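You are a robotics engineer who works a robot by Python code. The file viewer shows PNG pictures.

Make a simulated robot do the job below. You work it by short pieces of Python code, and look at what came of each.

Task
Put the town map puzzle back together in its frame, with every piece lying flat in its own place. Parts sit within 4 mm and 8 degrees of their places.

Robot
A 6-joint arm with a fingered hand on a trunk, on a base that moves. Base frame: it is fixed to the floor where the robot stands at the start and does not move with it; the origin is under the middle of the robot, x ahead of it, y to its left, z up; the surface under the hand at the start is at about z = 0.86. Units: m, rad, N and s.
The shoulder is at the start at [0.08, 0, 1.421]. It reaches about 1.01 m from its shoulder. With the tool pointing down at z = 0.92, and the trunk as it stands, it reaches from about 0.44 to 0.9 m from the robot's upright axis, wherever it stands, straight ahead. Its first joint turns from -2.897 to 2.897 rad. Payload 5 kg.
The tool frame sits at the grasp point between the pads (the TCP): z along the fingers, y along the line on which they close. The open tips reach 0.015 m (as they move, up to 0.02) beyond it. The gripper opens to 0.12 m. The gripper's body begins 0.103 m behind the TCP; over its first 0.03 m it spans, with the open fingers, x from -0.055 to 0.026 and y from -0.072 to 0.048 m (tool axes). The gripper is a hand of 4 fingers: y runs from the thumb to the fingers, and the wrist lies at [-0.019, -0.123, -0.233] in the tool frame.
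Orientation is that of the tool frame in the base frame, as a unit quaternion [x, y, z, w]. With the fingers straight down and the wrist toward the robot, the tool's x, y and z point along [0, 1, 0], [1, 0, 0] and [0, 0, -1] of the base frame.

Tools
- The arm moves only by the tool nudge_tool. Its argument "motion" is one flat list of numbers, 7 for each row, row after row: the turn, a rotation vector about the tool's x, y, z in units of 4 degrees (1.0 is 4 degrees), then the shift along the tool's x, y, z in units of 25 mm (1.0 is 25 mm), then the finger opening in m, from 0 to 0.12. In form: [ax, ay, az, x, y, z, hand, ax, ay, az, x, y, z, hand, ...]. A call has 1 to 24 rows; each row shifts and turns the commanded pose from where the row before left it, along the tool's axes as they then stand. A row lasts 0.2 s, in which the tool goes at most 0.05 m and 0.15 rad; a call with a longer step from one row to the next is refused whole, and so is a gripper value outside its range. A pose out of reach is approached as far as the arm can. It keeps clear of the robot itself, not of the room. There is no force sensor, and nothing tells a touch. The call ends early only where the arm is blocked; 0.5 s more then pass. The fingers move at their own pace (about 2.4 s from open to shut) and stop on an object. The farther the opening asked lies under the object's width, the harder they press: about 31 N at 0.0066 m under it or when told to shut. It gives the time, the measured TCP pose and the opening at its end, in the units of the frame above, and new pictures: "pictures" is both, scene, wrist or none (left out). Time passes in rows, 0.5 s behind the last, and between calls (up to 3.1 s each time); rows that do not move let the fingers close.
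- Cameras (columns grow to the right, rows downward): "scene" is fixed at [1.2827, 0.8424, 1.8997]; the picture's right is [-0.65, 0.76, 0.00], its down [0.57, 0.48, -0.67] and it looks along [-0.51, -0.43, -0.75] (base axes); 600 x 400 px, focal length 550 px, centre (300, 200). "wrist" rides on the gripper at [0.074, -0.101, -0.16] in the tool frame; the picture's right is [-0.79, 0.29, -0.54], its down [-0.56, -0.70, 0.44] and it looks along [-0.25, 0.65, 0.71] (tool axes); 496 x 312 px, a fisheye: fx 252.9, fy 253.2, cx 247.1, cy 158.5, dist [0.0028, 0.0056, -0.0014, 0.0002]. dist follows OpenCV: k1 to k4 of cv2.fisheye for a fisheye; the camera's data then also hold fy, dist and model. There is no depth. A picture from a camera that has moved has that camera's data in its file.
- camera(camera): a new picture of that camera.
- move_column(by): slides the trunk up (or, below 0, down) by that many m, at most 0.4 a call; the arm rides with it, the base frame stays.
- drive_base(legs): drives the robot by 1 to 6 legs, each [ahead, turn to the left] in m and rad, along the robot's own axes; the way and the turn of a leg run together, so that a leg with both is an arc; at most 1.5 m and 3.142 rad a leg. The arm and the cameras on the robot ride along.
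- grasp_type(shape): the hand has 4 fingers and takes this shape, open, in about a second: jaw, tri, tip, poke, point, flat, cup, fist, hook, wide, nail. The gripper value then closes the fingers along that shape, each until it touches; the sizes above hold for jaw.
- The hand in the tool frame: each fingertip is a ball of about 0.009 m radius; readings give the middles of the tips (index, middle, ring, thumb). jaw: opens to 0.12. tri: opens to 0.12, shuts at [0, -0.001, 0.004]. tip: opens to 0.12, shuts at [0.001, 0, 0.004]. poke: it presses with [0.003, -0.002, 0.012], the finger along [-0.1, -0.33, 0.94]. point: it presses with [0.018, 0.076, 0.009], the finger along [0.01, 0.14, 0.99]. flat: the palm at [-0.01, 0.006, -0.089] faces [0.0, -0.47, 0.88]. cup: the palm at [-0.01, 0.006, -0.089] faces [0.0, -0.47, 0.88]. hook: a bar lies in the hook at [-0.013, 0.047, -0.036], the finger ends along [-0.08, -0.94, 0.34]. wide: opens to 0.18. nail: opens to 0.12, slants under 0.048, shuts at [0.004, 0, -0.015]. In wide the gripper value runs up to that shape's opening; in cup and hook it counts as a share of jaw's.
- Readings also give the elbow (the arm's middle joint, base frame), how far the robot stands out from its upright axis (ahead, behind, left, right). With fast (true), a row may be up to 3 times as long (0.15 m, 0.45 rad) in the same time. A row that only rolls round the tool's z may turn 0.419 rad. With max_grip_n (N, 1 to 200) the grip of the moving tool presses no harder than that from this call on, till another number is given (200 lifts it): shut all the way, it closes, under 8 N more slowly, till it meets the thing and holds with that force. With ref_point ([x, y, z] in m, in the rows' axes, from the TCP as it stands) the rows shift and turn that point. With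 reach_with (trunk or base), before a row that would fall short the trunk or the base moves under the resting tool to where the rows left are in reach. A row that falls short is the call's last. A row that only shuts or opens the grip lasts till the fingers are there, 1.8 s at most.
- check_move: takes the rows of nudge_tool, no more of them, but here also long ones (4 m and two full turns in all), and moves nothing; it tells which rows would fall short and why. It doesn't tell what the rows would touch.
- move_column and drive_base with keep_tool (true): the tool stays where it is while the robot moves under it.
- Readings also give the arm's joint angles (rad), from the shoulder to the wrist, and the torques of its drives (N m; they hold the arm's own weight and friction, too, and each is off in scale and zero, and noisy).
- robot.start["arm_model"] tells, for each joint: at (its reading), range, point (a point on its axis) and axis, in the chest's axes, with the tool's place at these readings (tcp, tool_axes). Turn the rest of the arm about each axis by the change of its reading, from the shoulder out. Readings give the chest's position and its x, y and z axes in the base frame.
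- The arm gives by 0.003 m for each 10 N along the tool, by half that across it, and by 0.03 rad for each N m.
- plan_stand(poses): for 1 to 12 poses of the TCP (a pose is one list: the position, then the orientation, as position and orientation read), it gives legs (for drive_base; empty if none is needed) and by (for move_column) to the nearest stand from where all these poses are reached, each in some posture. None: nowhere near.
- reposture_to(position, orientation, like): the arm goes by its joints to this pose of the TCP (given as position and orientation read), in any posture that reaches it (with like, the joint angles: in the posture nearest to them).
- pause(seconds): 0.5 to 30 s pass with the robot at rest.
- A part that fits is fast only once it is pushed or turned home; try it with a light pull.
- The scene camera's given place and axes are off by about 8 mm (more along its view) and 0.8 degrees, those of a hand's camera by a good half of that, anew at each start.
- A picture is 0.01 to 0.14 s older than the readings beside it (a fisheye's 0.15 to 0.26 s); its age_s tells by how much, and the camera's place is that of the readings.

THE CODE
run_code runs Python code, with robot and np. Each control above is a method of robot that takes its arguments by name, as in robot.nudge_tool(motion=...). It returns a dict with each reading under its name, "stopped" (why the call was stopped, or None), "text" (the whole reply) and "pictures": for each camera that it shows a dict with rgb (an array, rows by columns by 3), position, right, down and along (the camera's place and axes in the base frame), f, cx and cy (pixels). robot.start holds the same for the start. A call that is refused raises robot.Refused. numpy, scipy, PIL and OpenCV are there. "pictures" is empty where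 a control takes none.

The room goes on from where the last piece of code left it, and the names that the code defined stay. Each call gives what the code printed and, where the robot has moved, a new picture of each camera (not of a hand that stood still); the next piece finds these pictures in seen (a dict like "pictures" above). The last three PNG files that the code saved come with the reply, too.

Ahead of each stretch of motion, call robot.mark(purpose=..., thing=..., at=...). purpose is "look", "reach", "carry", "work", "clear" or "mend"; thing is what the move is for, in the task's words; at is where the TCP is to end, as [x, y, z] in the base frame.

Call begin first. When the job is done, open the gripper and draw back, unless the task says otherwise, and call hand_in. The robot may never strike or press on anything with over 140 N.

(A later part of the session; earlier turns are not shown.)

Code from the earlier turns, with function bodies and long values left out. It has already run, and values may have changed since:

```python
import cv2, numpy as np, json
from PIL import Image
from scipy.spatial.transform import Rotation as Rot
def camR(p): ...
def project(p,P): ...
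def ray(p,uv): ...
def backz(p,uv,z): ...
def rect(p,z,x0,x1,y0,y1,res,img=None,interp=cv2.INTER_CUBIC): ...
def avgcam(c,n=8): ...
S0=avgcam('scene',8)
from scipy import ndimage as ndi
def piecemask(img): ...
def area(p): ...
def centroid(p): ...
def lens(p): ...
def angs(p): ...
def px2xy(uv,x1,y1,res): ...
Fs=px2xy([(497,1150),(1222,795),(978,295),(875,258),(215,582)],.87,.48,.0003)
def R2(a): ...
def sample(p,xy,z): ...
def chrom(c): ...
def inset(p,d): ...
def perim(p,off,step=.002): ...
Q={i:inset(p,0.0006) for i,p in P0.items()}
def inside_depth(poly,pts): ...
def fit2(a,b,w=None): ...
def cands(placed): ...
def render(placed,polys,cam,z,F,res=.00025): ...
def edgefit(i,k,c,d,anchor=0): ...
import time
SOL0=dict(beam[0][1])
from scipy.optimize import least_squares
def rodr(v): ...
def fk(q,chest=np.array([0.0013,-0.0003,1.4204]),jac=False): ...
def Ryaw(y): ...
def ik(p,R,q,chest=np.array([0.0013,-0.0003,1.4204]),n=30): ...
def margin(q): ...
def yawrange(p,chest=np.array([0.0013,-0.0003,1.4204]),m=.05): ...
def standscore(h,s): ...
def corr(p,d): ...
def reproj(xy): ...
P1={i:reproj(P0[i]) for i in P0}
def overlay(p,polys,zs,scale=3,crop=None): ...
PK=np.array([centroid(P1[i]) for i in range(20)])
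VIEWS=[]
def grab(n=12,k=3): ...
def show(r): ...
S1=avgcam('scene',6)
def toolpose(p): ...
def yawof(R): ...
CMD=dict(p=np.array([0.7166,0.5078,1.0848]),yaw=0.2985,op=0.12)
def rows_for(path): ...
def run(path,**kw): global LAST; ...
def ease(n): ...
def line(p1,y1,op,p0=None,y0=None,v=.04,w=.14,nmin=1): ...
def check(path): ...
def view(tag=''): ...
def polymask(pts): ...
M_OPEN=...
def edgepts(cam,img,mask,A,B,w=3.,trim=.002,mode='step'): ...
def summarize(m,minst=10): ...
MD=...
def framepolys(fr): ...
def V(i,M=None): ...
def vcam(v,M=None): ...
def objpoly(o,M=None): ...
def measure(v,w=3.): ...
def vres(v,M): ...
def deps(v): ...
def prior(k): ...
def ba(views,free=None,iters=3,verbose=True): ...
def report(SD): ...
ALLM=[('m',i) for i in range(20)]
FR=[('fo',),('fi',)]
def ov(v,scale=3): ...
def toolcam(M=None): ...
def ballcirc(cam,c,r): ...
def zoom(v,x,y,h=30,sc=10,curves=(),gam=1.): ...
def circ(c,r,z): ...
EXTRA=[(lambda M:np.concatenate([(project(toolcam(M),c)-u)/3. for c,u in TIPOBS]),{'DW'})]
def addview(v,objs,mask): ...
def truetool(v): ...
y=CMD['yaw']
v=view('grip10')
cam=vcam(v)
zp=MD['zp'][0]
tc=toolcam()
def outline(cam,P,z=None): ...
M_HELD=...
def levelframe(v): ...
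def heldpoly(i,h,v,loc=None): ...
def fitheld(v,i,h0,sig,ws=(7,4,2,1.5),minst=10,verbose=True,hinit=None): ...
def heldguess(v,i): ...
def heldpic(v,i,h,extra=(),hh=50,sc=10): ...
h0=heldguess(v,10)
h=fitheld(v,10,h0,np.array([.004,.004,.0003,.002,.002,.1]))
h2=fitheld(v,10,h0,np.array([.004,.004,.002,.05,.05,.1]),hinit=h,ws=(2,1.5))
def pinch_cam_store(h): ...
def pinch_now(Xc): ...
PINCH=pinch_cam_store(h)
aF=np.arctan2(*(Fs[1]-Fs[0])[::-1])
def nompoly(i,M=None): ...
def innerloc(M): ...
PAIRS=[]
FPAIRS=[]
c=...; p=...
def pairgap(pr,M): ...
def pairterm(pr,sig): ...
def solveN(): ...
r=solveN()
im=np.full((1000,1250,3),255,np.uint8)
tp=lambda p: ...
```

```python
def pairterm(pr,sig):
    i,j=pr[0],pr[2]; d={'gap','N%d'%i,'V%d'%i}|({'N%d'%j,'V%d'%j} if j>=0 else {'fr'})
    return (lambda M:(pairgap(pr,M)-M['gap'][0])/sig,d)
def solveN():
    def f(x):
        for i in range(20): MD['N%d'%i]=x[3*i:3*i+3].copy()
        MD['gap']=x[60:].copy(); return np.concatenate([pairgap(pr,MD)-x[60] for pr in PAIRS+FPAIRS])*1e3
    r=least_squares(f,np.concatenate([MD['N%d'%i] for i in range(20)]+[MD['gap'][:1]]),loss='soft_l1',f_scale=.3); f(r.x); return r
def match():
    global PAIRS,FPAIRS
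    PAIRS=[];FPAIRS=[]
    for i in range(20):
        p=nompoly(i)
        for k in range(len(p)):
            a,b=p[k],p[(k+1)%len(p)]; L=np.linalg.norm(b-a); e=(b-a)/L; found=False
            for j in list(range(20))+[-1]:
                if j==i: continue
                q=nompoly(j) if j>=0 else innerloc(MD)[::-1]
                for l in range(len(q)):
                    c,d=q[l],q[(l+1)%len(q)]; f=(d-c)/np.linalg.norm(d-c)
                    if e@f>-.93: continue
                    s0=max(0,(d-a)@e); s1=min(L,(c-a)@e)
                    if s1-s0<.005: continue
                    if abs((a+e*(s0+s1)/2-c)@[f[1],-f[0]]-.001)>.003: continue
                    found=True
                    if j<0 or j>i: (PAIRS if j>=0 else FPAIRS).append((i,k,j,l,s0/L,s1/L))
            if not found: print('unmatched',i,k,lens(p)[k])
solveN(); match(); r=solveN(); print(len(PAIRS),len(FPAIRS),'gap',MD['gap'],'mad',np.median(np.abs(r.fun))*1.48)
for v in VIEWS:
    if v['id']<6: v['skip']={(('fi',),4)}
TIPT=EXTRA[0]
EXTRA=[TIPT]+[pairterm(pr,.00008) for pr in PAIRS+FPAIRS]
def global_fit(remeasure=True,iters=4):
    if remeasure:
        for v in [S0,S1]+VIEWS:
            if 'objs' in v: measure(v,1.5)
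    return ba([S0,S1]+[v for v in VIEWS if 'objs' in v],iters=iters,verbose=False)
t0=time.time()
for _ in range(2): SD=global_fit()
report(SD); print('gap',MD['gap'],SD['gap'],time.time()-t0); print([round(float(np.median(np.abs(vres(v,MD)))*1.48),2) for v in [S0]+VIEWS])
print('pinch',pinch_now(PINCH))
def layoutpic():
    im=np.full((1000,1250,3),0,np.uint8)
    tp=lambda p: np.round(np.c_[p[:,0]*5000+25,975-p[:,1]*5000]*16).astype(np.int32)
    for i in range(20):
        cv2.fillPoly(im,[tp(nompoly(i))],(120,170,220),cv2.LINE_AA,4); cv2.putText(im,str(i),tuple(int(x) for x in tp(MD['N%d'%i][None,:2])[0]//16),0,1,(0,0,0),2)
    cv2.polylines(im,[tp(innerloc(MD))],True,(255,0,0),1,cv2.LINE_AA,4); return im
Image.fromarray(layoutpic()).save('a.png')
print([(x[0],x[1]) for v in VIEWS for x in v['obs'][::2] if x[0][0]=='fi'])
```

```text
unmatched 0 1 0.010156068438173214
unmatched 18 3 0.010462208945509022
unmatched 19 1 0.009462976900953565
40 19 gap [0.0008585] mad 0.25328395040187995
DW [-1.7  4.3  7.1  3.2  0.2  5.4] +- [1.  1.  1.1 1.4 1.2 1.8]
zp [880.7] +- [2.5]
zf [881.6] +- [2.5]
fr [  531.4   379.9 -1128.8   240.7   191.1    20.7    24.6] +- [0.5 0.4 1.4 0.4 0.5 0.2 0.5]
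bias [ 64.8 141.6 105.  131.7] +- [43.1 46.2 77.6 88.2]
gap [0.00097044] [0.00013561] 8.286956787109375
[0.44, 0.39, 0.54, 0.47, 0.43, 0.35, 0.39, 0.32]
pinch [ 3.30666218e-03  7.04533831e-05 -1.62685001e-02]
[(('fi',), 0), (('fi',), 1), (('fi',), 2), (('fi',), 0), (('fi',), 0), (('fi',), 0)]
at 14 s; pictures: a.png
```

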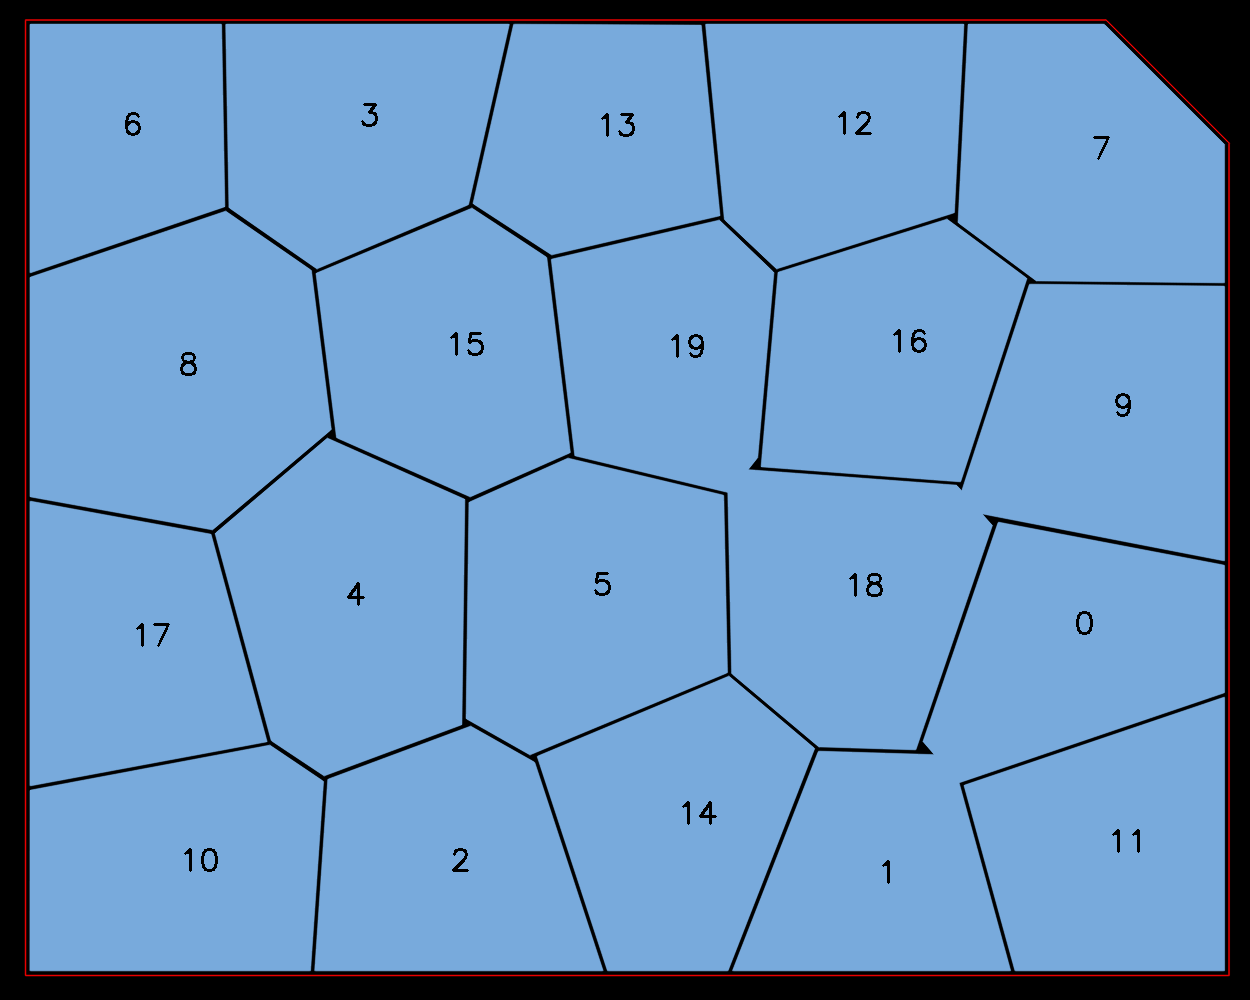

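```python
def clip_to(i,j,l):
    q=nompoly(j); c,d=q[l],q[(l+1)%len(q)]; f=(d-c)/np.linalg.norm(d-c); n=np.array([f[1],-f[0]]); p=nompoly(i); s=(p-c)@n-MD['gap'][0]; out=[]
    for k in range(len(p)):
        k2=(k+1)%len(p)
        if s[k]>=0: out.append(p[k])
        if s[k]*s[k2]<0: out.append(p[k]+(p[k2]-p[k])*s[k]/(s[k]-s[k2]))
    g=MD['N%d'%i]; w=(np.array(out)-g[:2])@R2(g[2])+PK[i]; MD['V%d'%i]=w.ravel().copy(); P1[i]=w.copy(); print(i,(lens(w)*1e3).round(1))
clip_to(1,0,1); clip_to(9,18,3); clip_to(18,19,1)
match(); EXTRA=[TIPT]+[pairterm(pr,.00008) for pr in PAIRS+FPAIRS]
for _ in range(2): SD=global_fit()
report(SD); print('gap',MD['gap'],SD['gap'])
Image.fromarray(layoutpic()).save('b.png')
def f2w(xy): fr=MD['fr']; return np.asarray(xy)@R2(fr[2]).T+fr[:2]
def w2f(xy): fr=MD['fr']; return (np.asarray(xy)-fr[:2])@R2(fr[2])
def nomcen(i): return centroid(nompoly(i))
def wrap(a): return (a+np.pi)%(2*np.pi)-np.pi
def toolfor(i,h,cf,ztop,near,dth=0.):
    """tool position and yaw that put the held piece's centroid at frame coords cf, top at ztop"""
    yaw=near+wrap(MD['N%d'%i][2]+dth+MD['fr'][2]-h[5]-near)
    return np.r_[f2w(cf)-R2(yaw)@h[:2],ztop-h[2]],yaw
def carry_path(p1,y1,op,up=.036,v=.045,w=.145,zmid=None):
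    p0=CMD['p']; y0=CMD['yaw']; zc=max(p0[2]+up,p1[2]+.02) if zmid is None else zmid
    n=max(int(np.ceil(np.linalg.norm((p1-p0)[:2])/v))+1,3); ny=int(np.ceil(abs(y1-y0)/w))+1; n=max(n,ny-2)
    s=np.r_[0,0,ease(n),1,1]; N=len(s); sy=np.r_[0,ease(n+2),1]
    z=np.full(N,zc); z[0]=p0[2]+.008; z[1]=p0[2]+.024; z[-3]=max(p1[2]+.018,zc-.012); z[-2]=p1[2]+.007; z[-1]=p1[2]
    return [(np.r_[p0[:2]+s[k]*(p1-p0)[:2],z[k]],y0+sy[k]*(y1-y0),op) for k in range(N)]
gv=VIEWS[6]; HELD=fitheld(gv,10,heldguess(gv,10)+[.003,0,0,0,0,0],np.array([.004,.004,.0003,.01,.01,.1]))
p1,y1=toolfor(10,HELD,nomcen(10)+[.002,.002],MD['zf'][0]+.011,CMD['yaw']); print(p1,np.degrees(y1))
path=carry_path(p1,y1,0.); print(check(path))
robot.mark(purpose='carry',thing='puzzle piece for the near left corner',at=[*p1[:2],p1[2]-.011])
r=run(path); print(r['fingertips']); v=view('hov10')
ONMAT=[i for i in range(20) if i!=10]
def heldmask(v,i,h,grow=4):
    m=M_HELD.astype(np.uint8); cam=vcam(v); P=heldpoly(i,h,v); pts=np.vstack([outline(cam,P),outline(cam,P-[0,0,.005])])
    k=np.zeros_like(m); cv2.fillConvexPoly(k,cv2.convexHull(np.round(pts).astype(np.int32)),1)
    return (m|cv2.dilate(k,np.ones((2*grow+1,)*2,np.uint8)))>0
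v['id']=len(VIEWS)-1; v['skip']={(('fi',),4)}
addview(v,[('m',i) for i in ONMAT]+FR,heldmask(v,10,HELD))
p,R=truetool(v); print(((p-v['cmd']['p'])*1e3).round(2))
h=fitheld(v,10,HELD,np.array([.002,.002,.0005,.05,.05,.1]),ws=(3,1.5))
Image.fromarray(ov(v,3)).save('a.png'); Image.fromarray(heldpic(v,10,h,[outline(vcam(v),*objpoly(('fi',)))],hh=60)).save('c.png')
```

```text
1 [37.1  9.9 22.  47.2 55.5]
9 [42.4  7.7 47.9 54.8 38.9]
18 [22.7 19.4 47.3 10.7 40.8  7.9 34.3]
DW [-1.6  4.2  7.2  3.2  0.2  5.3] +- [1.  1.  1.1 1.4 1.2 1.8]
zp [880.8] +- [2.5]
zf [881.7] +- [2.5]
fr [  531.3   379.9 -1128.8   240.8   191.1    20.7    24.6] +- [0.5 0.4 1.4 0.4 0.5 0.2 0.5]
bias [ 69.1 148.7  98.8 156.8] +- [42.9 46.1 76.4 86.8]
gap [0.00099151] [0.00013482]
held 10 xyz mm [  3.46   0.04 -16.52] tilt,turn deg [ -0.72   0.09 -57.58] sd [0.15 0.1  0.23] [0.56 0.33 0.29] edges [0 1 3 4] res [ 0.7 -0.6 -1.1 -0.   0.4 -0.4 -0.9  0. ]
[0.56445704 0.35778493 0.90920288] 53.271598135713226
every row is in reach
fingertips at the last pose, as now bent (base frame): [[0.57, 0.37, 0.904], [0.57, 0.348, 0.968], [0.585, 0.333, 0.978], [0.556, 0.348, 0.905]]
t 16.7 rows 11 stop None pos [0.5637, 0.3582, 0.9097] err mm [-0.8  0.4  0.5] rot err mrad [-3.8  1.3  0.1] open 0.0045 chest z 1.4903
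[[0.0023, 0.0133, 0.0045], [-0.011, -0.0032, -0.0691], [-0.0335, -0.0062, -0.077], [-0.0002, -0.0121, 0.0047]]
view 7 n 92 mad 1.45 pose corr [ 2.7 -1.7 -2.5  3.  -0.   0.9]
[ 1.77 -1.24  2.04]
held 10 xyz mm [  4.64  -0.22 -18.21] tilt,turn deg [  0.95   5.97 -56.18] sd [0.31 0.14 0.5 ] [0.64 0.38 0.3 ] edges [0 1 3 4] res [-0.  -0.2 -1.7 -0.6 -2.6  1.5  0.1 -0.8]
at 17 s; pictures: scene, wrist, b.png, a.png, c.png
```

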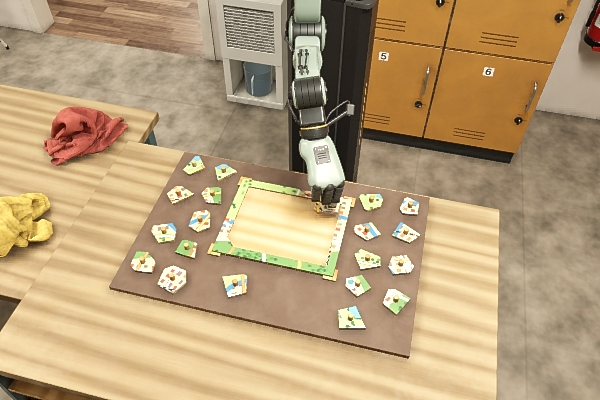

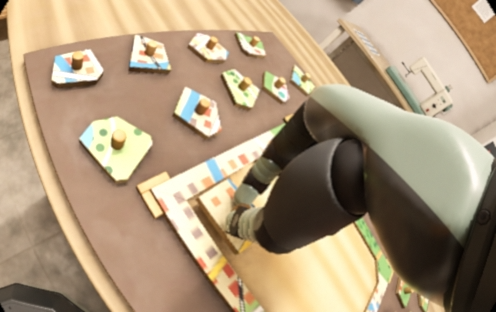

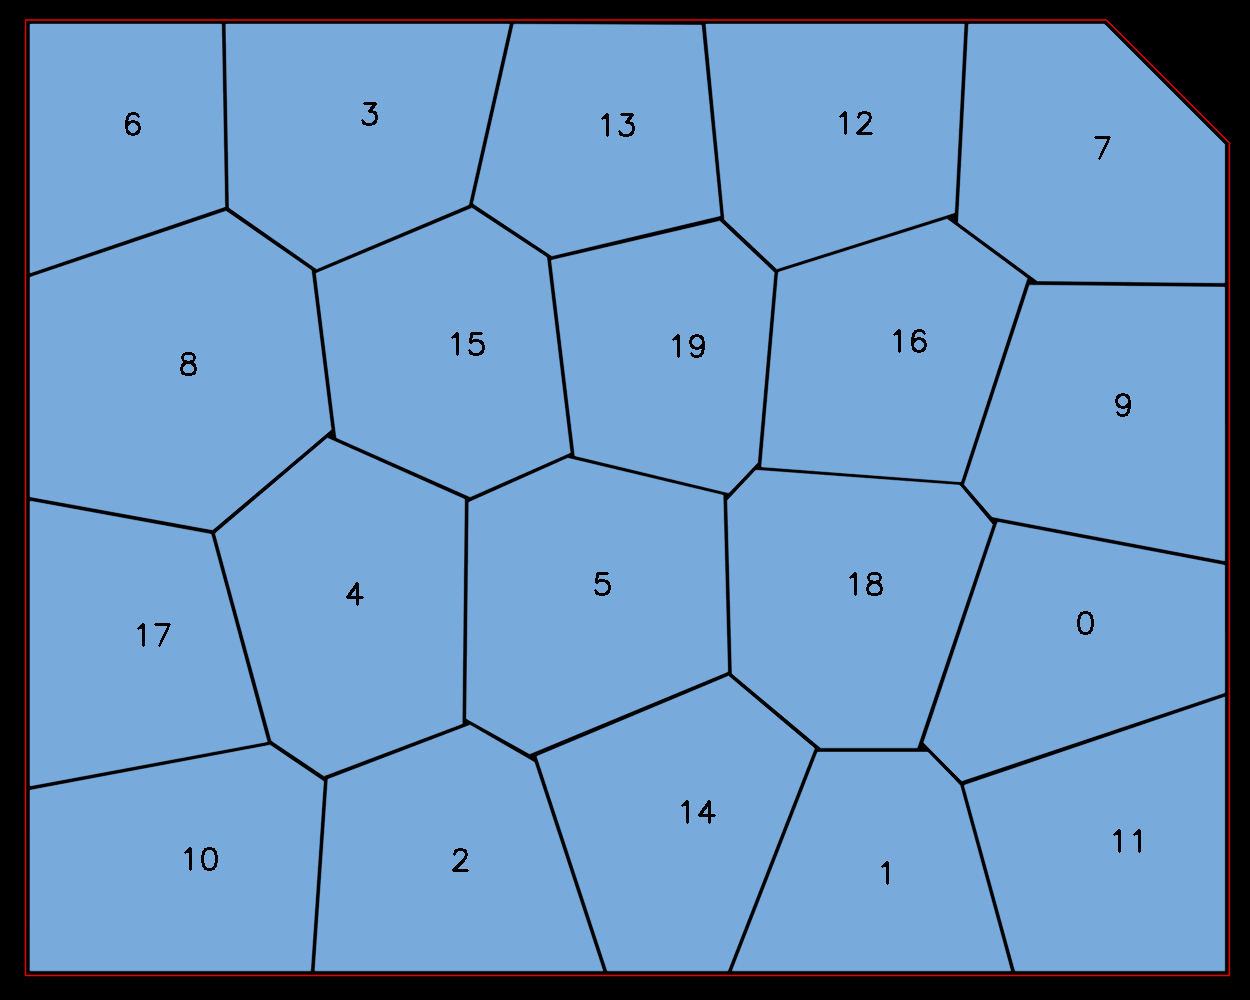

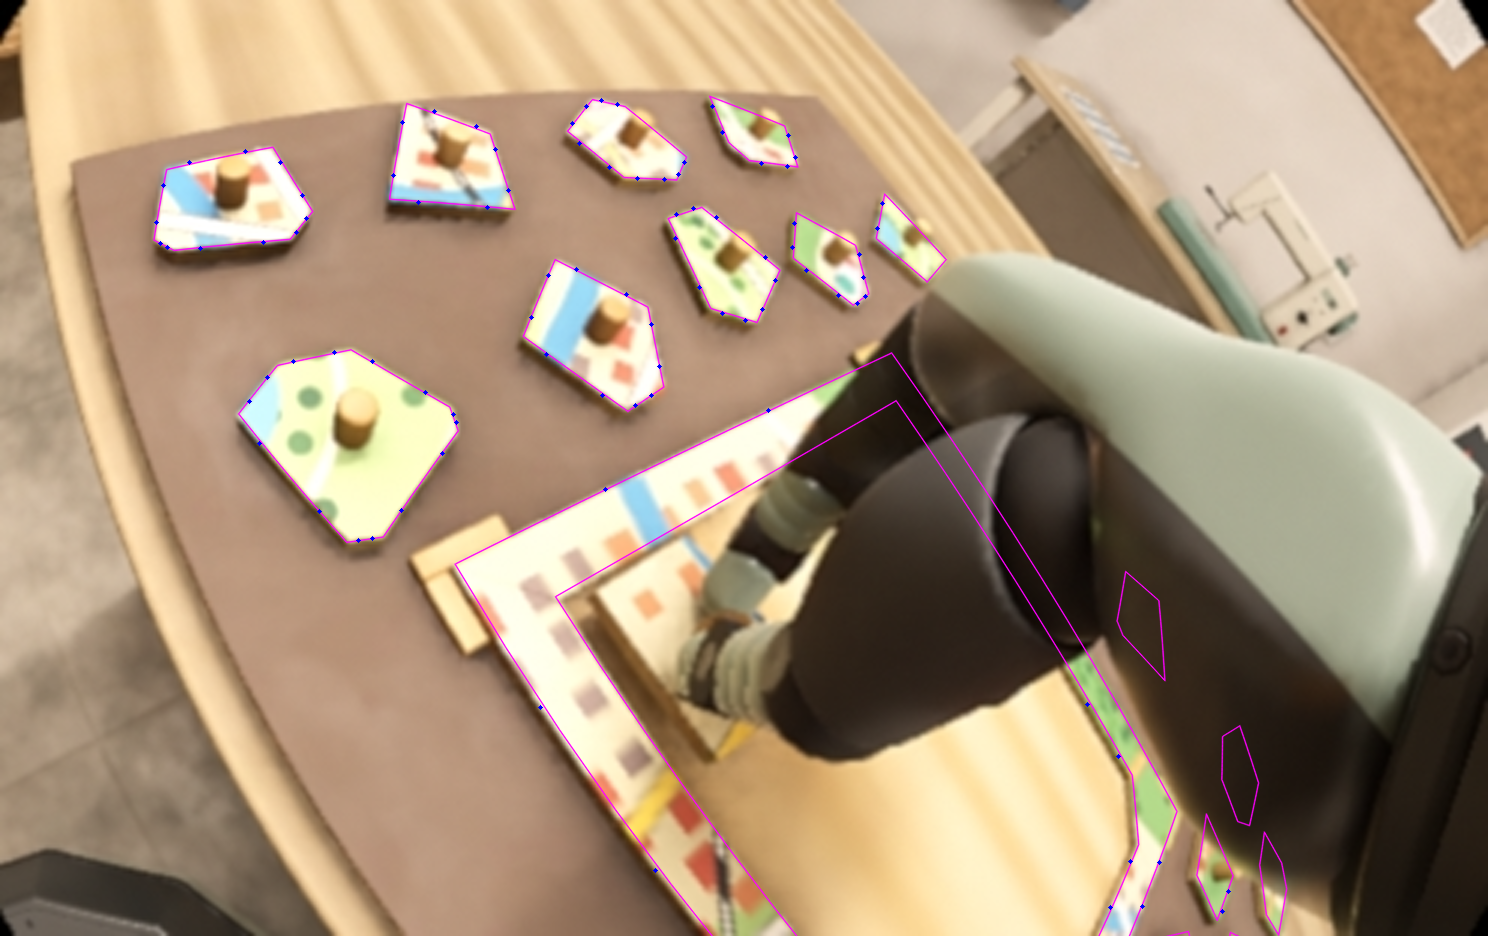

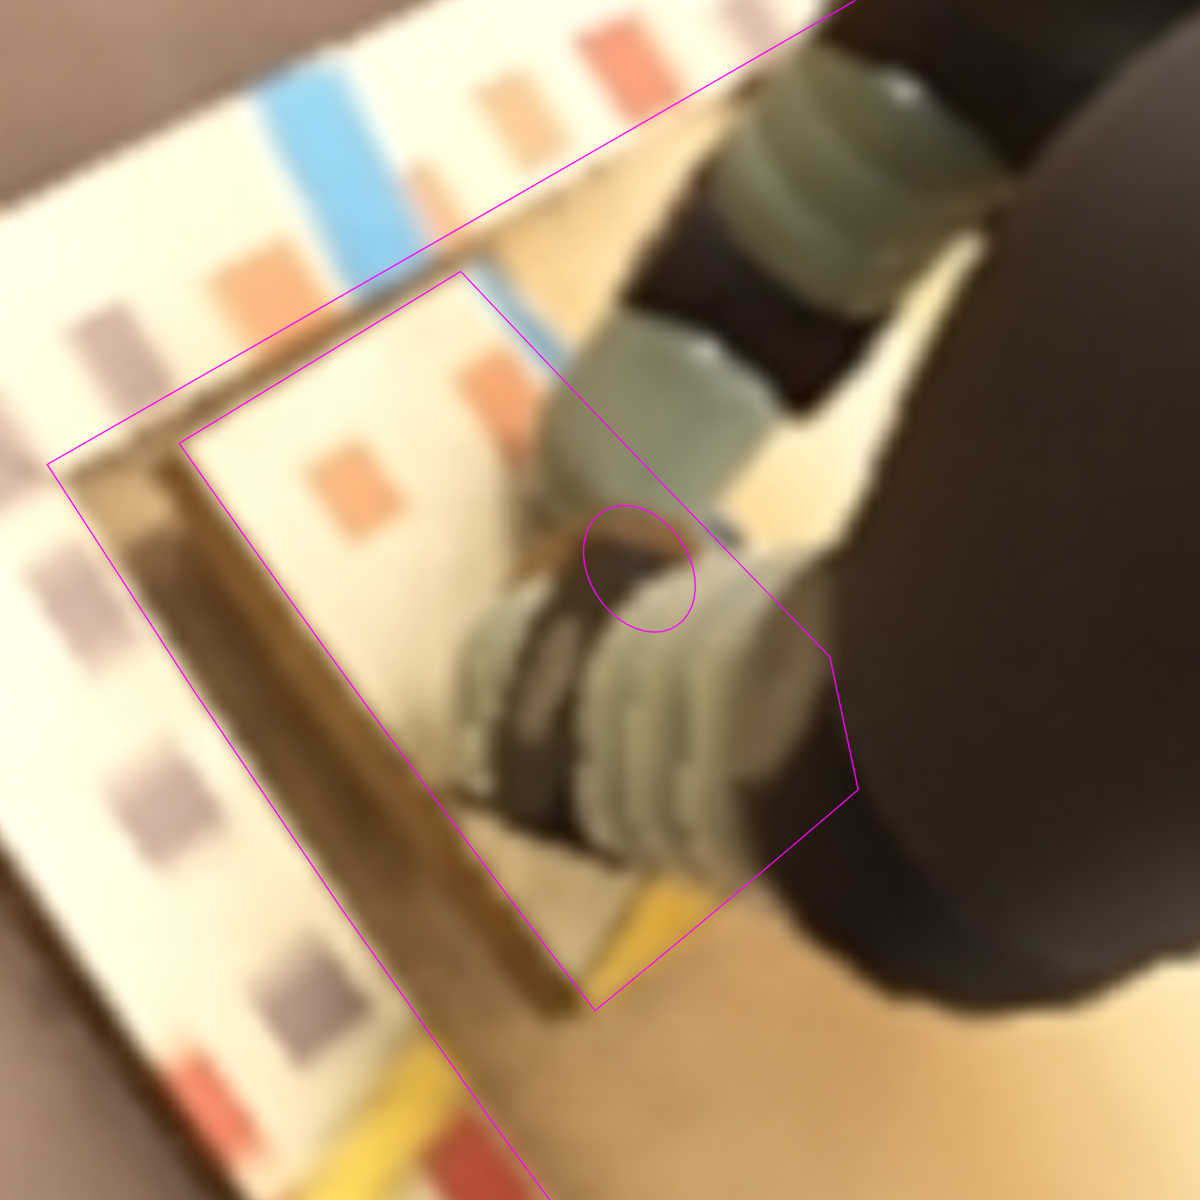

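```python
def measure(v,w=3.):
    cam=vcam(v); img=v['avg'].astype(np.float32); obs=[]
    for o in v['objs']:
        P,z=objpoly(o)
        for k in range(len(P)):
            if (o,k) in v.get('skip',()): continue
            A=np.r_[P[k],z]; B=np.r_[P[(k+1)%len(P)],z]; segs=[(A,B)]
            if o[0] in('fo','fi'):
                L=np.linalg.norm(B-A); e=(B-A)/L
                if o[0]=='fo': A,B=A+e*.023,B-e*.023
                if o[0]=='fi' and k==4: B=A+e*.095
                n=max(1,int(np.linalg.norm(B-A)/.05)); segs=[(A+(B-A)*j/n,A+(B-A)*(j+1)/n) for j in range(n)]
            for A,B in segs:
                m=edgepts(cam,img,v.get('mask'),A,B,w,trim=.002)
                if m is None or abs(m['side'])>1.6: continue
                if o[0]=='fi' and (np.median(m['ppm'])<.85 or v.get('model')!='fisheye'): continue
                s=summarize(m,14 if o[0]=='fi' else 10)
                if s: obs+=[(o,k)+x for x in s]
    v['obs']=obs; v['A']=np.array([x[2:] for x in obs]).reshape(-1,5); return len(obs)
for v in VIEWS: v['skip']=set()
for w in (3,2):
    for v in VIEWS: measure(v,w)
    measure(S0,1.5); SD=global_fit(False)
SD=global_fit(); report(SD); print('gap',MD['gap'],SD['gap']); print([round(float(np.median(np.abs(vres(v,MD)))*1.48),2) for v in [S0]+VIEWS])
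for v in VIEWS:
    r=vres(v,MD); print(v['id'],[(x[0][0],x[1],round(x[6],1),round(float(e),1)) for x,e in zip(v['obs'],r) if x[0][0]=='fi'])
v=VIEWS[7]; cam=vcam(v); zf=MD['zf'][0]
Image.fromarray(zoom(v,215,205,h=70,sc=9,curves=[outline(cam,*objpoly(('fi',))),outline(cam,*objpoly(('fo',)))])).save('a.png')
```

```text
DW [-1.7  3.2  6.4  3.1  0.7  5.4] +- [0.9 0.9 1.  1.3 1.1 1.8]
zp [879.7] +- [2.4]
zf [880.5] +- [2.5]
fr [  530.9   379.2 -1129.4   240.7   191.2    21.1    24.2] +- [0.4 0.4 1.1 0.3 0.2 0.1 0.5]
bias [113.7 191.1 101.8 176. ] +- [36.7 38.8 66.7 78.7]
gap [0.00097392] [9.22073933e-05]
[0.42, 0.58, 0.58, 0.5, 0.53, 0.42, 0.41, 0.23, 0.82]
0 [('fi', 0, 0.5, -1.3), ('fi', 0, 0.5, -1.6), ('fi', 0, 0.5, -1.3), ('fi', 0, 0.5, -2.1), ('fi', 0, 0.5, -1.5), ('fi', 0, 0.5, -1.6), ('fi', 0, 0.5, -2.9), ('fi', 0, 0.5, -1.9), ('fi', 1, 0.7, -0.6), ('fi', 1, 0.7, 1.0), ('fi', 2, 0.6, -0.3), ('fi', 2, 0.6, -0.5), ('fi', 2, 0.6, 0.2), ('fi', 2, 0.6, 0.8), ('fi', 3, 0.0, 0.8), ('fi', 3, 0.0, -0.1), ('fi', 3, 0.0, -0.2), ('fi', 3, 0.0, 0.2), ('fi', 4, 0.0, 1.2), ('fi', 4, 0.0, 1.2)]
1 [('fi', 0, 0.2, -1.8), ('fi', 0, 0.2, -0.7), ('fi', 0, 0.2, -3.2), ('fi', 0, 0.2, -1.2)]
2 [('fi', 0, 0.2, -1.6), ('fi', 0, 0.2, -0.3), ('fi', 0, 0.2, -4.1), ('fi', 0, 0.2, -1.3)]
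3 [('fi', 0, 0.2, -1.3), ('fi', 0, 0.2, -1.8), ('fi', 0, 0.2, -0.5), ('fi', 0, 0.2, -1.2), ('fi', 4, 0.1, 5.0), ('fi', 4, 0.1, 3.6)]
4 [('fi', 0, 0.1, -0.8), ('fi', 0, 0.1, -1.0), ('fi', 0, 0.1, -0.0), ('fi', 0, 0.1, -0.8)]
5 [('fi', 0, 0.1, -0.5), ('fi', 0, 0.1, -0.4), ('fi', 0, 0.1, 0.6), ('fi', 0, 0.1, -0.2)]
6 [('fi', 0, 0.1, -0.2), ('fi', 0, 0.1, -0.1), ('fi', 0, 0.1, 0.9), ('fi', 0, 0.1, 0.1)]
7 [('fi', 0, 1.5, 1.6), ('fi', 0, 1.5, 1.7), ('fi', 0, 1.5, 1.7), ('fi', 0, 1.5, 1.7), ('fi', 2, 1.2, 0.0), ('fi', 2, 1.2, 0.9), ('fi', 3, -0.5, 1.2), ('fi', 3, -0.5, 1.5), ('fi', 3, -0.5, 4.3), ('fi', 3, -0.5, 6.4), ('fi', 4, 0.1, 3.8), ('fi', 4, 0.1, 2.8)]
at 17 s; pictures: a.png
```

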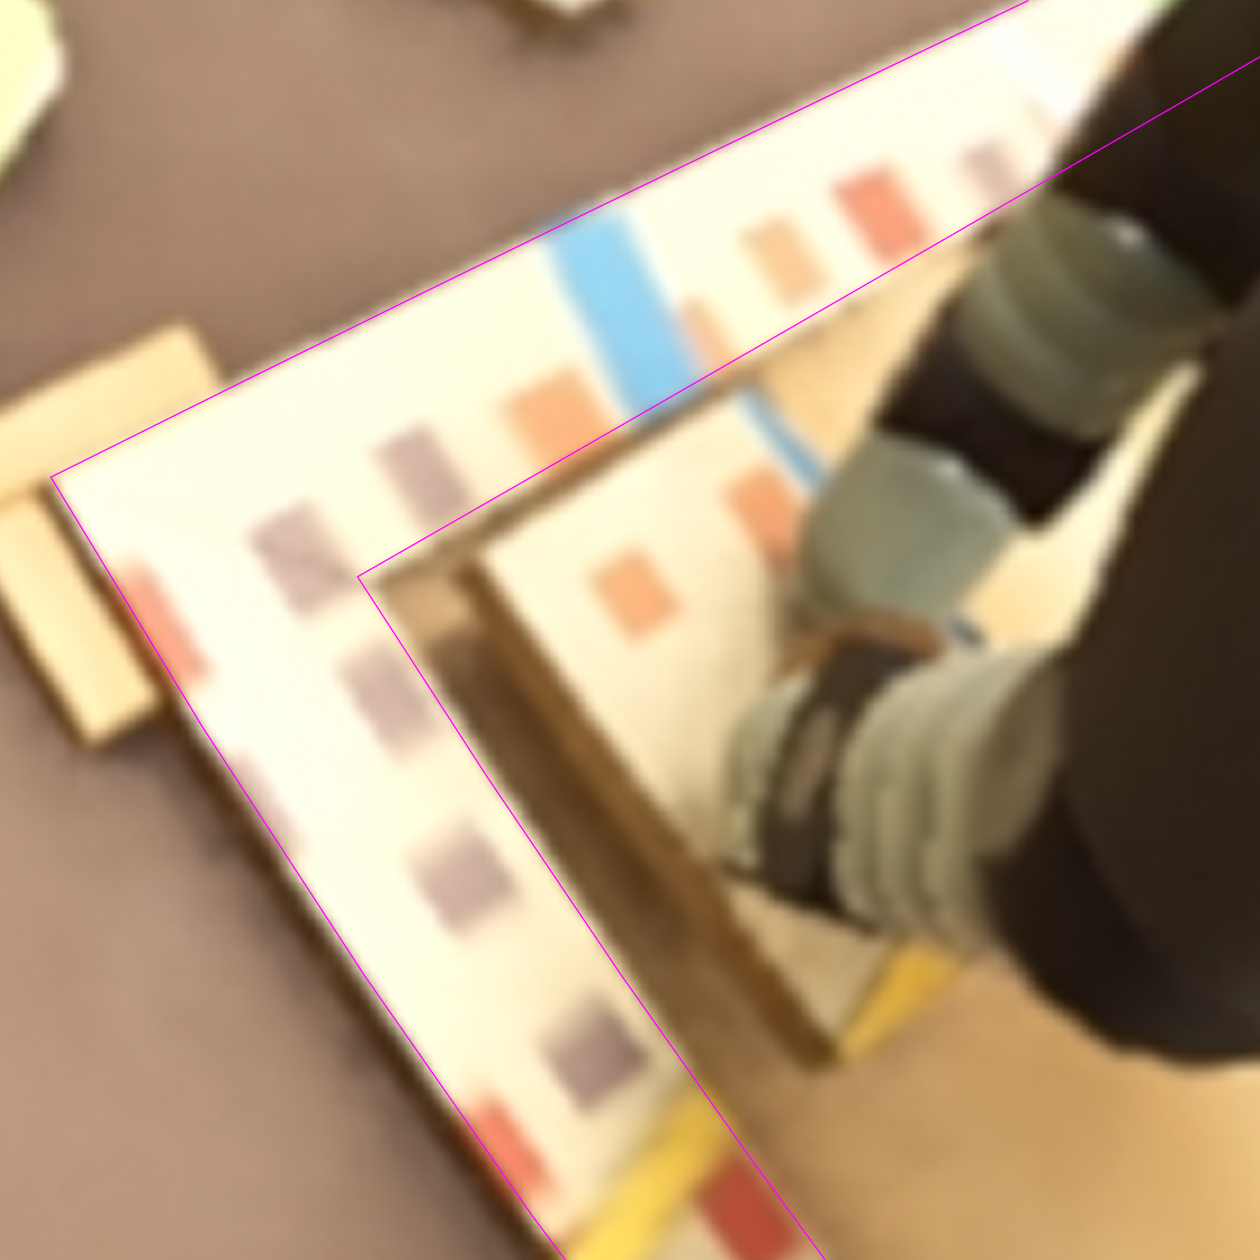

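```python
def tracking(vs):
    for v in vs:
        if 'cmd' not in v or 'objs' not in v: continue
        p,R=truetool(v); print(v['id'],v['tag'],'vis',((p-v['cmd']['p'])*1e3).round(1),(Rot.from_matrix(R@Ryaw(v['cmd']['yaw']).T).as_rotvec()*1e3).round(1),'read',((np.array(v['read']['position'])-v['cmd']['p'])*1e3).round(1),'pic',((toolpose(v)[0]-v['cmd']['p'])*1e3).round(1))
tracking(VIEWS)
def feat(img):
    L=np.log(np.clip(img,20,None)); f=np.dstack([L[...,0]-L[...,1],L[...,2]-L[...,1],L[...,1]*.6]).astype(np.float32)
    return f
def samp(img,uv):
    uv=uv.astype(np.float64); return np.stack([ndi.map_coordinates(img[...,k],[uv[:,1],uv[:,0]],order=3 if False else 1,mode='nearest') for k in range(img.shape[2])],1)
t0=time.time(); robot.camera(camera='wrist'); print('camera s',time.time()-t0)
a=VIEWS[6]['rgb']; b=VIEWS[7]['rgb']
za=zoom(VIEWS[6],232,212,h=45,sc=8); zb=zoom(VIEWS[7],232,212,h=45,sc=8)
m=np.dstack([za[...,1],zb[...,1],zb[...,1]])
Image.fromarray(np.hstack([m,np.dstack([za[...,2],zb[...,2],zb[...,2]])])).save('a.png')
```

```text
3 app10 vis [ 0.8 -0.6  1.2] [ 2.3 -5.1 -1.3] read [-0.1  0.5  0.4] pic [0.3 0.1 1.4]
4 pre10 vis [-0.7  0.  -0.6] [-2.5  2.8 -0.5] read [-0.6  0.4 -1. ] pic [-0.1  0.2  0.1]
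5 at10 vis [-0.1  0.4  1.5] [-1.9  2.4 -0.2] read [-0.3  1.   0.9] pic [ 0.8 -0.2  0.5]
6 grip10 vis [0.4 0.4 0.7] [-1.1  1.1 -0.8] read [-0.1  0.2 -0.2] pic [ 0.3 -0.2 -0.1]
7 hov10 vis [ 1.1 -1.   1.5] [-1.2 -2.2 -1. ] read [-0.8  0.4  0.5] pic [-1.2 -1.2  1.1]
camera s 1.3120536804199219
at 17 s; pictures: a.png
```

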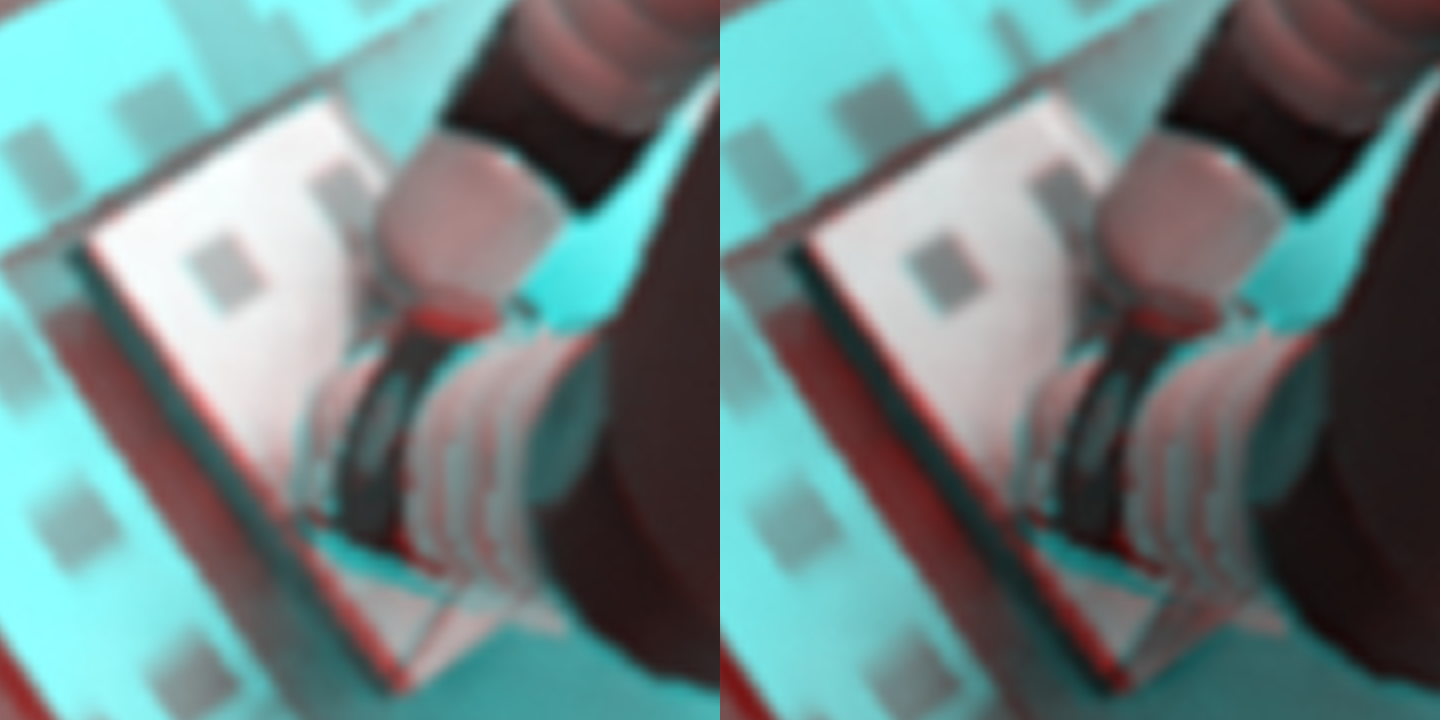

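```python
def sideprof(v,A,B,lab):
    cam=vcam(v); dz=np.arange(-3,13.1,.5); t=np.linspace(.25,.75,25)
    out=[]
    for d in dz:
        P=A+t[:,None]*(B-A)-[0,0,d*1e-3]; out.append(samp(v['avg'],project(cam,P))[:,1].mean())
    print(lab,np.round(out).astype(int).tolist())
print(np.arange(-3,13.1,.5).tolist())
for vi,i in ((7,17),(7,19),(7,16),(5,12),(5,10),(5,13)):
    v=VIEWS[vi]; cam=vcam(v); P=np.c_[V(i),np.full(len(V(i)),MD['zp'][0])]; best=max(range(len(P)),key=lambda k:(lambda e:(cam['position']-P[k])@np.array([e[1],-e[0],0]))(P[(k+1)%len(P)]-P[k]))
    sideprof(v,P[best],P[(best+1)%len(P)],'piece %d'%i)
v=VIEWS[7]; zf=MD['zf'][0]; fr=MD['fr']; w3=lambda p: np.r_[f2w(p),zf]
sideprof(v,w3([0.01,-fr[5]]),w3([.07,-fr[5]]),'outer')
sideprof(v,w3([fr[3],.1]),w3([fr[3],.165]),'inner right')
sideprof(v,w3([.16,fr[4]]),w3([.21,fr[4]]),'inner top')
sideprof(VIEWS[0],w3([.02,fr[4]]),w3([.21,fr[4]]),'inner top v0')
```

```text
[-3.0, -2.5, -2.0, -1.5, -1.0, -0.5, 0.0, 0.5, 1.0, 1.5, 2.0, 2.5, 3.0, 3.5, 4.0, 4.5, 5.0, 5.5, 6.0, 6.5, 7.0, 7.5, 8.0, 8.5, 9.0, 9.5, 10.0, 10.5, 11.0, 11.5, 12.0, 12.5, 13.0]
piece 17 [206, 206, 205, 199, 187, 173, 155, 135, 113, 94, 80, 69, 62, 58, 57, 56, 56, 57, 58, 61, 65, 71, 78, 85, 92, 99, 104, 110, 114, 118, 121, 123, 125]
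piece 19 [237, 235, 231, 222, 207, 185, 157, 128, 101, 79, 63, 54, 50, 49, 49, 49, 48, 47, 47, 48, 50, 54, 58, 63, 68, 75, 82, 90, 98, 106, 113, 119, 123]
piece 16 [221, 219, 215, 207, 195, 179, 160, 139, 117, 97, 80, 68, 60, 56, 54, 54, 56, 59, 63, 69, 75, 82, 88, 93, 98, 101, 104, 106, 109, 111, 113, 115, 118]
piece 12 [233, 238, 236, 233, 224, 196, 168, 139, 109, 79, 66, 57, 48, 48, 48, 47, 48, 48, 52, 58, 64, 72, 81, 89, 95, 101, 107, 110, 114, 116, 118, 120, 121]
piece 10 [187, 184, 179, 171, 160, 146, 131, 116, 101, 88, 76, 68, 62, 59, 58, 59, 61, 64, 69, 74, 80, 85, 90, 95, 98, 101, 103, 104, 106, 107, 108, 110, 111]
piece 13 [245, 242, 236, 228, 217, 202, 185, 166, 147, 130, 114, 102, 94, 88, 85, 83, 83, 84, 86, 88, 91, 94, 97, 100, 103, 106, 108, 110, 111, 113, 115, 117, 119]
outer [215, 211, 206, 199, 189, 176, 162, 147, 131, 115, 100, 86, 75, 66, 59, 55, 53, 52, 53, 55, 57, 61, 65, 69, 73, 77, 81, 84, 87, 90, 92, 93, 95]
inner right [220, 219, 217, 214, 210, 205, 198, 190, 182, 174, 168, 164, 163, 165, 169, 176, 184, 193, 200, 207, 212, 215, 218, 219, 221, 222, 223, 224, 225, 226, 227, 228, 229]
inner top [211, 209, 204, 199, 191, 182, 171, 159, 145, 132, 121, 114, 112, 116, 127, 141, 159, 176, 192, 205, 215, 222, 225, 227, 227, 227, 226, 225, 225, 224, 224, 223, 223]
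inner top v0 [208, 205, 201, 197, 192, 187, 182, 177, 172, 168, 165, 163, 161, 161, 162, 164, 167, 170, 175, 180, 185, 190, 195, 199, 204, 208, 211, 214, 216, 218, 220, 221, 221]
at 17 s; pictures: none, as the robot has not moved
```

```python
def grab(n=7,k=2):
    ws=sorted([robot.camera(camera='wrist')['pictures']['wrist'] for i in range(n)],key=lambda p:p['rgb'].mean())
    p=dict(ws[0]); m=[w['rgb'].astype(np.float32) for w in ws[:k]]; p['avg']=np.mean(m,0); p['rgb']=p['avg'].round().astype(np.uint8); return p
TK=.008
M_HELD2=cv2.dilate(M_HELD.astype(np.uint8),np.ones((5,5),np.uint8))>0
def maketemplate(v,i,h):
    L=V(i)-centroid(V(i)); g=np.arange(-.045,.045,.0008); G=np.stack(np.meshgrid(g,g),-1).reshape(-1,2); d=inside_depth(L,G); G=G[d>.0016]
    uv=project(vcam(v),heldpoly(i,h,v,G)); q=np.round(uv).astype(int); ok=~M_HELD2[q[:,1],q[:,0]]; G=G[ok]; uv=uv[ok]
    D=np.linalg.norm(G[:,None]-G[None],axis=2); K=np.exp(-.5*(D/.003)**2); K/=K.sum(1,keepdims=True)
    f=samp(feat(v['avg']),uv); return dict(G=G,K=K,f=f-K@f)
def fitheld(v,i,h0,sig,ws=(7,4,2,1.5),minst=10,verbose=True,hinit=None,tmpl=None,sideonly=False):
    cam=vcam(v); img=v['avg'].astype(np.float32); h=np.array(h0 if hinit is None else hinit,float); F=feat(img); pl,Rl=levelframe(v); L=V(i)-centroid(V(i)); L=np.c_[L,np.zeros(len(L))]
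    tf=lambda X,h:(X@(rodr([h[3],h[4],0])@rodr([0,0,h[5]])).T+h[:3])@Rl.T+pl
    if tmpl is not None: G3=np.c_[tmpl['G'],np.zeros(len(tmpl['G']))]
    for w in ws:
        P=tf(L,h); obs=[]
        for k in range(len(P)):
            m=edgepts(cam,img,M_HELD,P[k],P[(k+1)%len(P)],w,trim=.0015)
            if m is None or (sideonly and m['side']<.1 and w>1.6): continue
            s=summarize(m,minst)
            if s: obs+=[(k,)+x for x in s]
        A=np.array(obs).reshape(-1,6); k=A[:,0].astype(int); d=ray(cam,A[:,1:3]); sv=np.clip(A[:,5]/.2,0,1)
        sg=np.hypot(A[:,4],sv*.12)*.6*(np.where(A[:,5]<.1,2.,1.) if sideonly else 1)
        def f(h):
            P=tf(L,h)-cam['position']; n=np.cross(P[k],P[(k+1)%len(P)]); n/=np.linalg.norm(n,axis=1,keepdims=True)
            r=((n*d).sum(1)*253-MD['bias'][0]*(1-sv)-MD['bias'][1]*sv)/sg; rt=[]
            if tmpl is not None:
                x=samp(F,project(cam,tf(G3,h))); rt=((x-tmpl['K']@x-tmpl['f'])/.04).ravel()
            return np.r_[r,(h-h0)/sig,rt]
        r=least_squares(f,h,loss='cauchy',f_scale=2,x_scale=[.001]*3+[.02]*3,diff_step=None); h=r.x
    sd=np.sqrt(np.diag(np.linalg.inv(r.jac.T@r.jac)))
    if verbose: print('held',i,'xyz',(h[:3]*1e3).round(2),'tilt,turn',np.degrees(h[3:]).round(2).tolist(),'sd',(sd[:3]*1e3).round(2),np.degrees(sd[3:]).round(2),'edges',k[::2],'res',r.fun[:len(k)].round(1),'tex %.2f'%(r.fun[len(k)+6:].std()*.04) if tmpl is not None else '')
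    v['hobs']=A; v['h']=h; v['held']=i; return h
def heldworld(v,i,h):
    c=heldpoly(i,h,v,np.zeros((1,2)))[0]; ax=heldpoly(i,h,v,np.array([[1.,0],[0,1.]]))-c; th=np.arctan2(ax[0,1]-ax[1,0],ax[0,0]+ax[1,1]); n=np.cross(ax[0],ax[1])
    return c,th,n
def heldreport(v,i,h):
    c,th,n=heldworld(v,i,h); d=w2f(c[:2])-nomcen(i); dth=wrap(th-MD['fr'][2]-MD['N%d'%i][2])
    print('piece',i,'off nominal mm',(d*1e3).round(2),'deg %.2f'%np.degrees(dth),'top above rim %.2f'%((c[2]-MD['zf'][0])*1e3),'tilt(frame) deg',np.degrees(n[:2]@R2(MD['fr'][2])).round(1)); return d,dth,c[2]
gv=VIEWS[6]; HELD=fitheld(gv,10,heldguess(gv,10)+[.003,0,0,0,0,0],np.array([.004,.004,.0003,.01,.01,.1])); TM=maketemplate(gv,10,HELD)
v=VIEWS[7]; h=fitheld(v,10,HELD,np.array([.001,.001,.0007,.05,.05,.05]),ws=(3,2,1.5),tmpl=TM,sideonly=True); heldreport(v,10,h)
Image.fromarray(heldpic(v,10,h,[outline(vcam(v),*objpoly(('fi',))),outline(vcam(v),heldpoly(10,h,v)-[0,0,TK])],hh=60)).save('c.png')
```

```text
held 10 xyz [  3.46  -0.43 -17.22] tilt,turn [-0.73, 0.04, -57.55] sd [0.16 0.1  0.24] [0.69 0.35 0.33] edges [0 1 3 4] res [ 0.6 -0.5 -1.   0.2  0.7 -0.7 -0.8  0.1] 
held 10 xyz [  4.71  -0.87 -17.42] tilt,turn [-1.13, 1.81, -56.3] sd [0.09 0.06 0.15] [0.06 0.08 0.04] edges [0 1 4] res [ 0.3 -0.9 -1.2 -1.  -0.2  0.4] tex 0.01
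piece 10 off nominal mm [3.31 4.84] deg 1.19 top above rim 12.86 tilt(frame) deg [-2.  1.]
at 17 s; pictures: c.png
```

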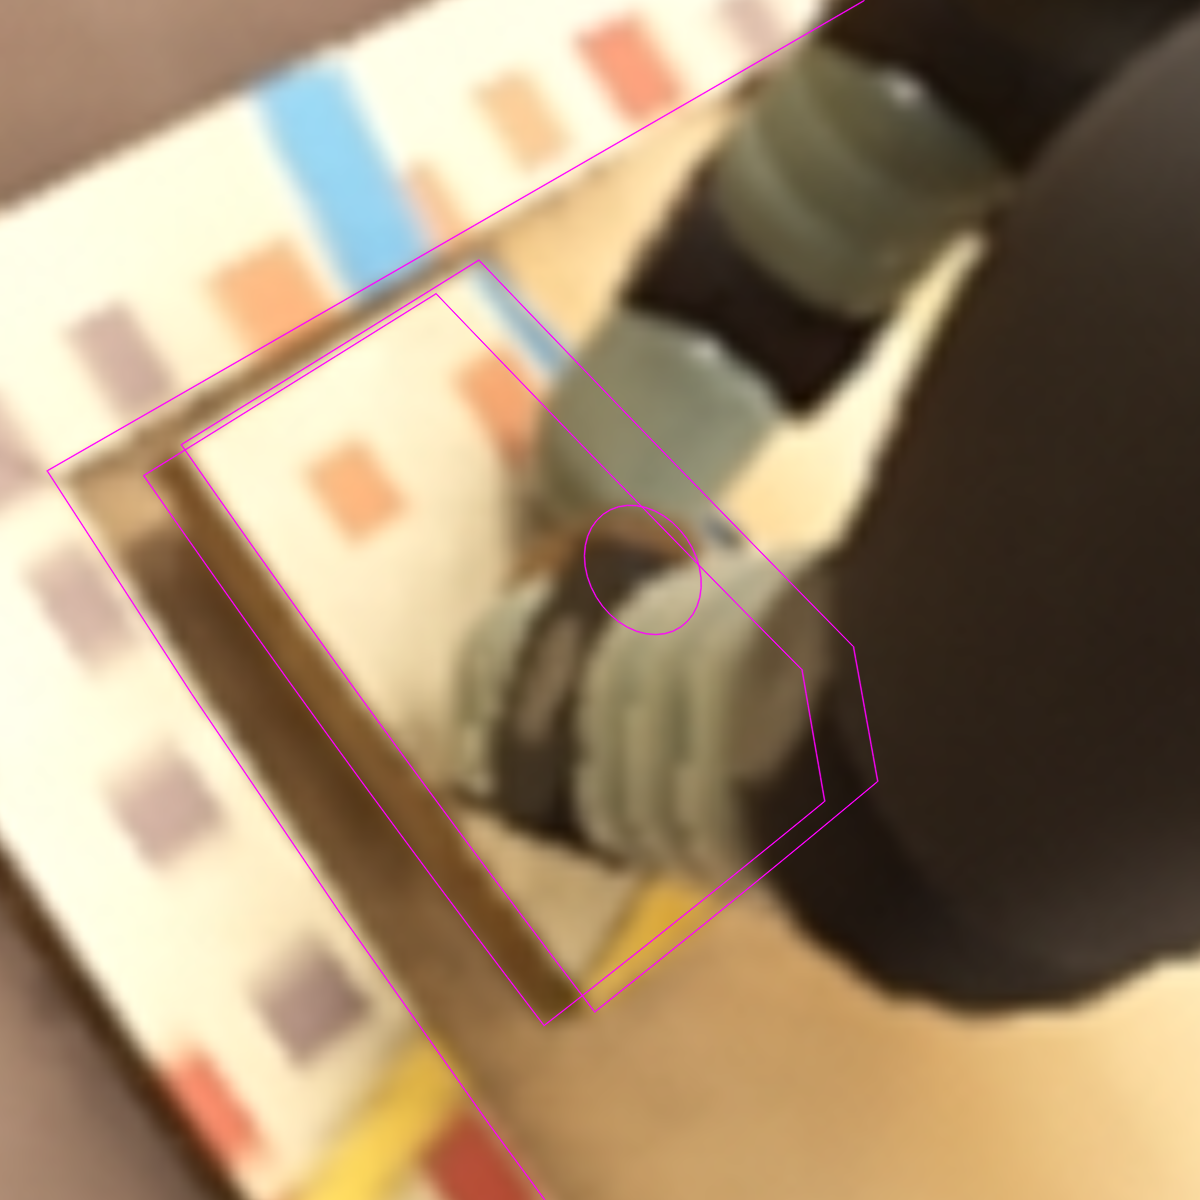

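```python
def cmd_for(v,i,h,d,dth,ztop):
    """command that brings the held piece to offset d (frame axes), turn dth, top height ztop, relative to what view v shows"""
    c,th,n=heldworld(v,i,h); p,R=truetool(v); dy=wrap(MD['fr'][2]+MD['N%d'%i][2]+dth-th)
    tgt=f2w(nomcen(i)+d); pn=tgt-R2(dy)@(c[:2]-p[:2])
    return v['cmd']['p']+np.r_[pn-p[:2],ztop-c[2]],v['cmd']['yaw']+dy
zf=MD['zf'][0]; ZS=zf+.0033
wp=[([.002,.002],ZS+.007),([.002,.002],ZS+.0015),([.0005,.0005],ZS+.001),([-.0006,-.0006],ZS+.001),([-.0006,-.0006],ZS-.0008)]
path=[cmd_for(v,10,h,np.array(d),0,z)+(0.,) for d,z in wp]
robot.mark(purpose='carry',thing='puzzle piece for the near left corner',at=path[-1][0].tolist())
r=run(path); print(r['fingertips'],r['joint torques'],VIEWS[7]['read']['joint torques']); v=view('seat10')
addview(v,[('m',i) for i in ONMAT]+FR,heldmask(v,10,h,2)); tracking([v])
h2=fitheld(v,10,h,np.array([.001,.001,.001,.05,.05,.05]),ws=(3,2,1.5),tmpl=TM,sideonly=True); heldreport(v,10,h2)
Image.fromarray(heldpic(v,10,h2,[outline(vcam(v),*objpoly(('fi',)))],hh=60)).save('c.png')
```

```text
t 18.0 rows 5 stop None pos [0.5576, 0.3597, 0.8998] err mm [-0.2  0.6  1. ] rot err mrad [-2.5 -1.2  4.4] open 0.0044 chest z 1.4903
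[[0.0023, 0.0133, 0.0045], [-0.011, -0.0032, -0.0691], [-0.0335, -0.0062, -0.077], [-0.0002, -0.0121, 0.0047]] [-0.95, 5.65, -0.39, 12.6, 0.54, 0.94, 0.25] [-0.06, 6.71, -0.24, 14.15, 0.26, 1.04, 0.21]
Traceback (most recent call last):
  File "code31", line 12, in <module>
    addview(v,[('m',i) for i in ONMAT]+FR,heldmask(v,10,h,2)); tracking([v])
                                          ~~~~~~~~^^^^^^^^^^
  File "code26", line 35, in heldmask
    m=M_HELD.astype(np.uint8); cam=vcam(v); P=heldpoly(i,h,v); pts=np.vstack([outline(cam,P),outline(cam,P-[0,0,.005])])
                                   ~~~~^^^
  File "code17", line 63, in vcam
    d=M.get('C%d'%v['id'],np.zeros(6)); c=corr(v,M['DW']); p0=toolpose(v)[0]; Rw=rodr(d[:3])
                  ~^^^^^^
KeyError: 'id'
at 18 s; pictures: scene, wrist
```

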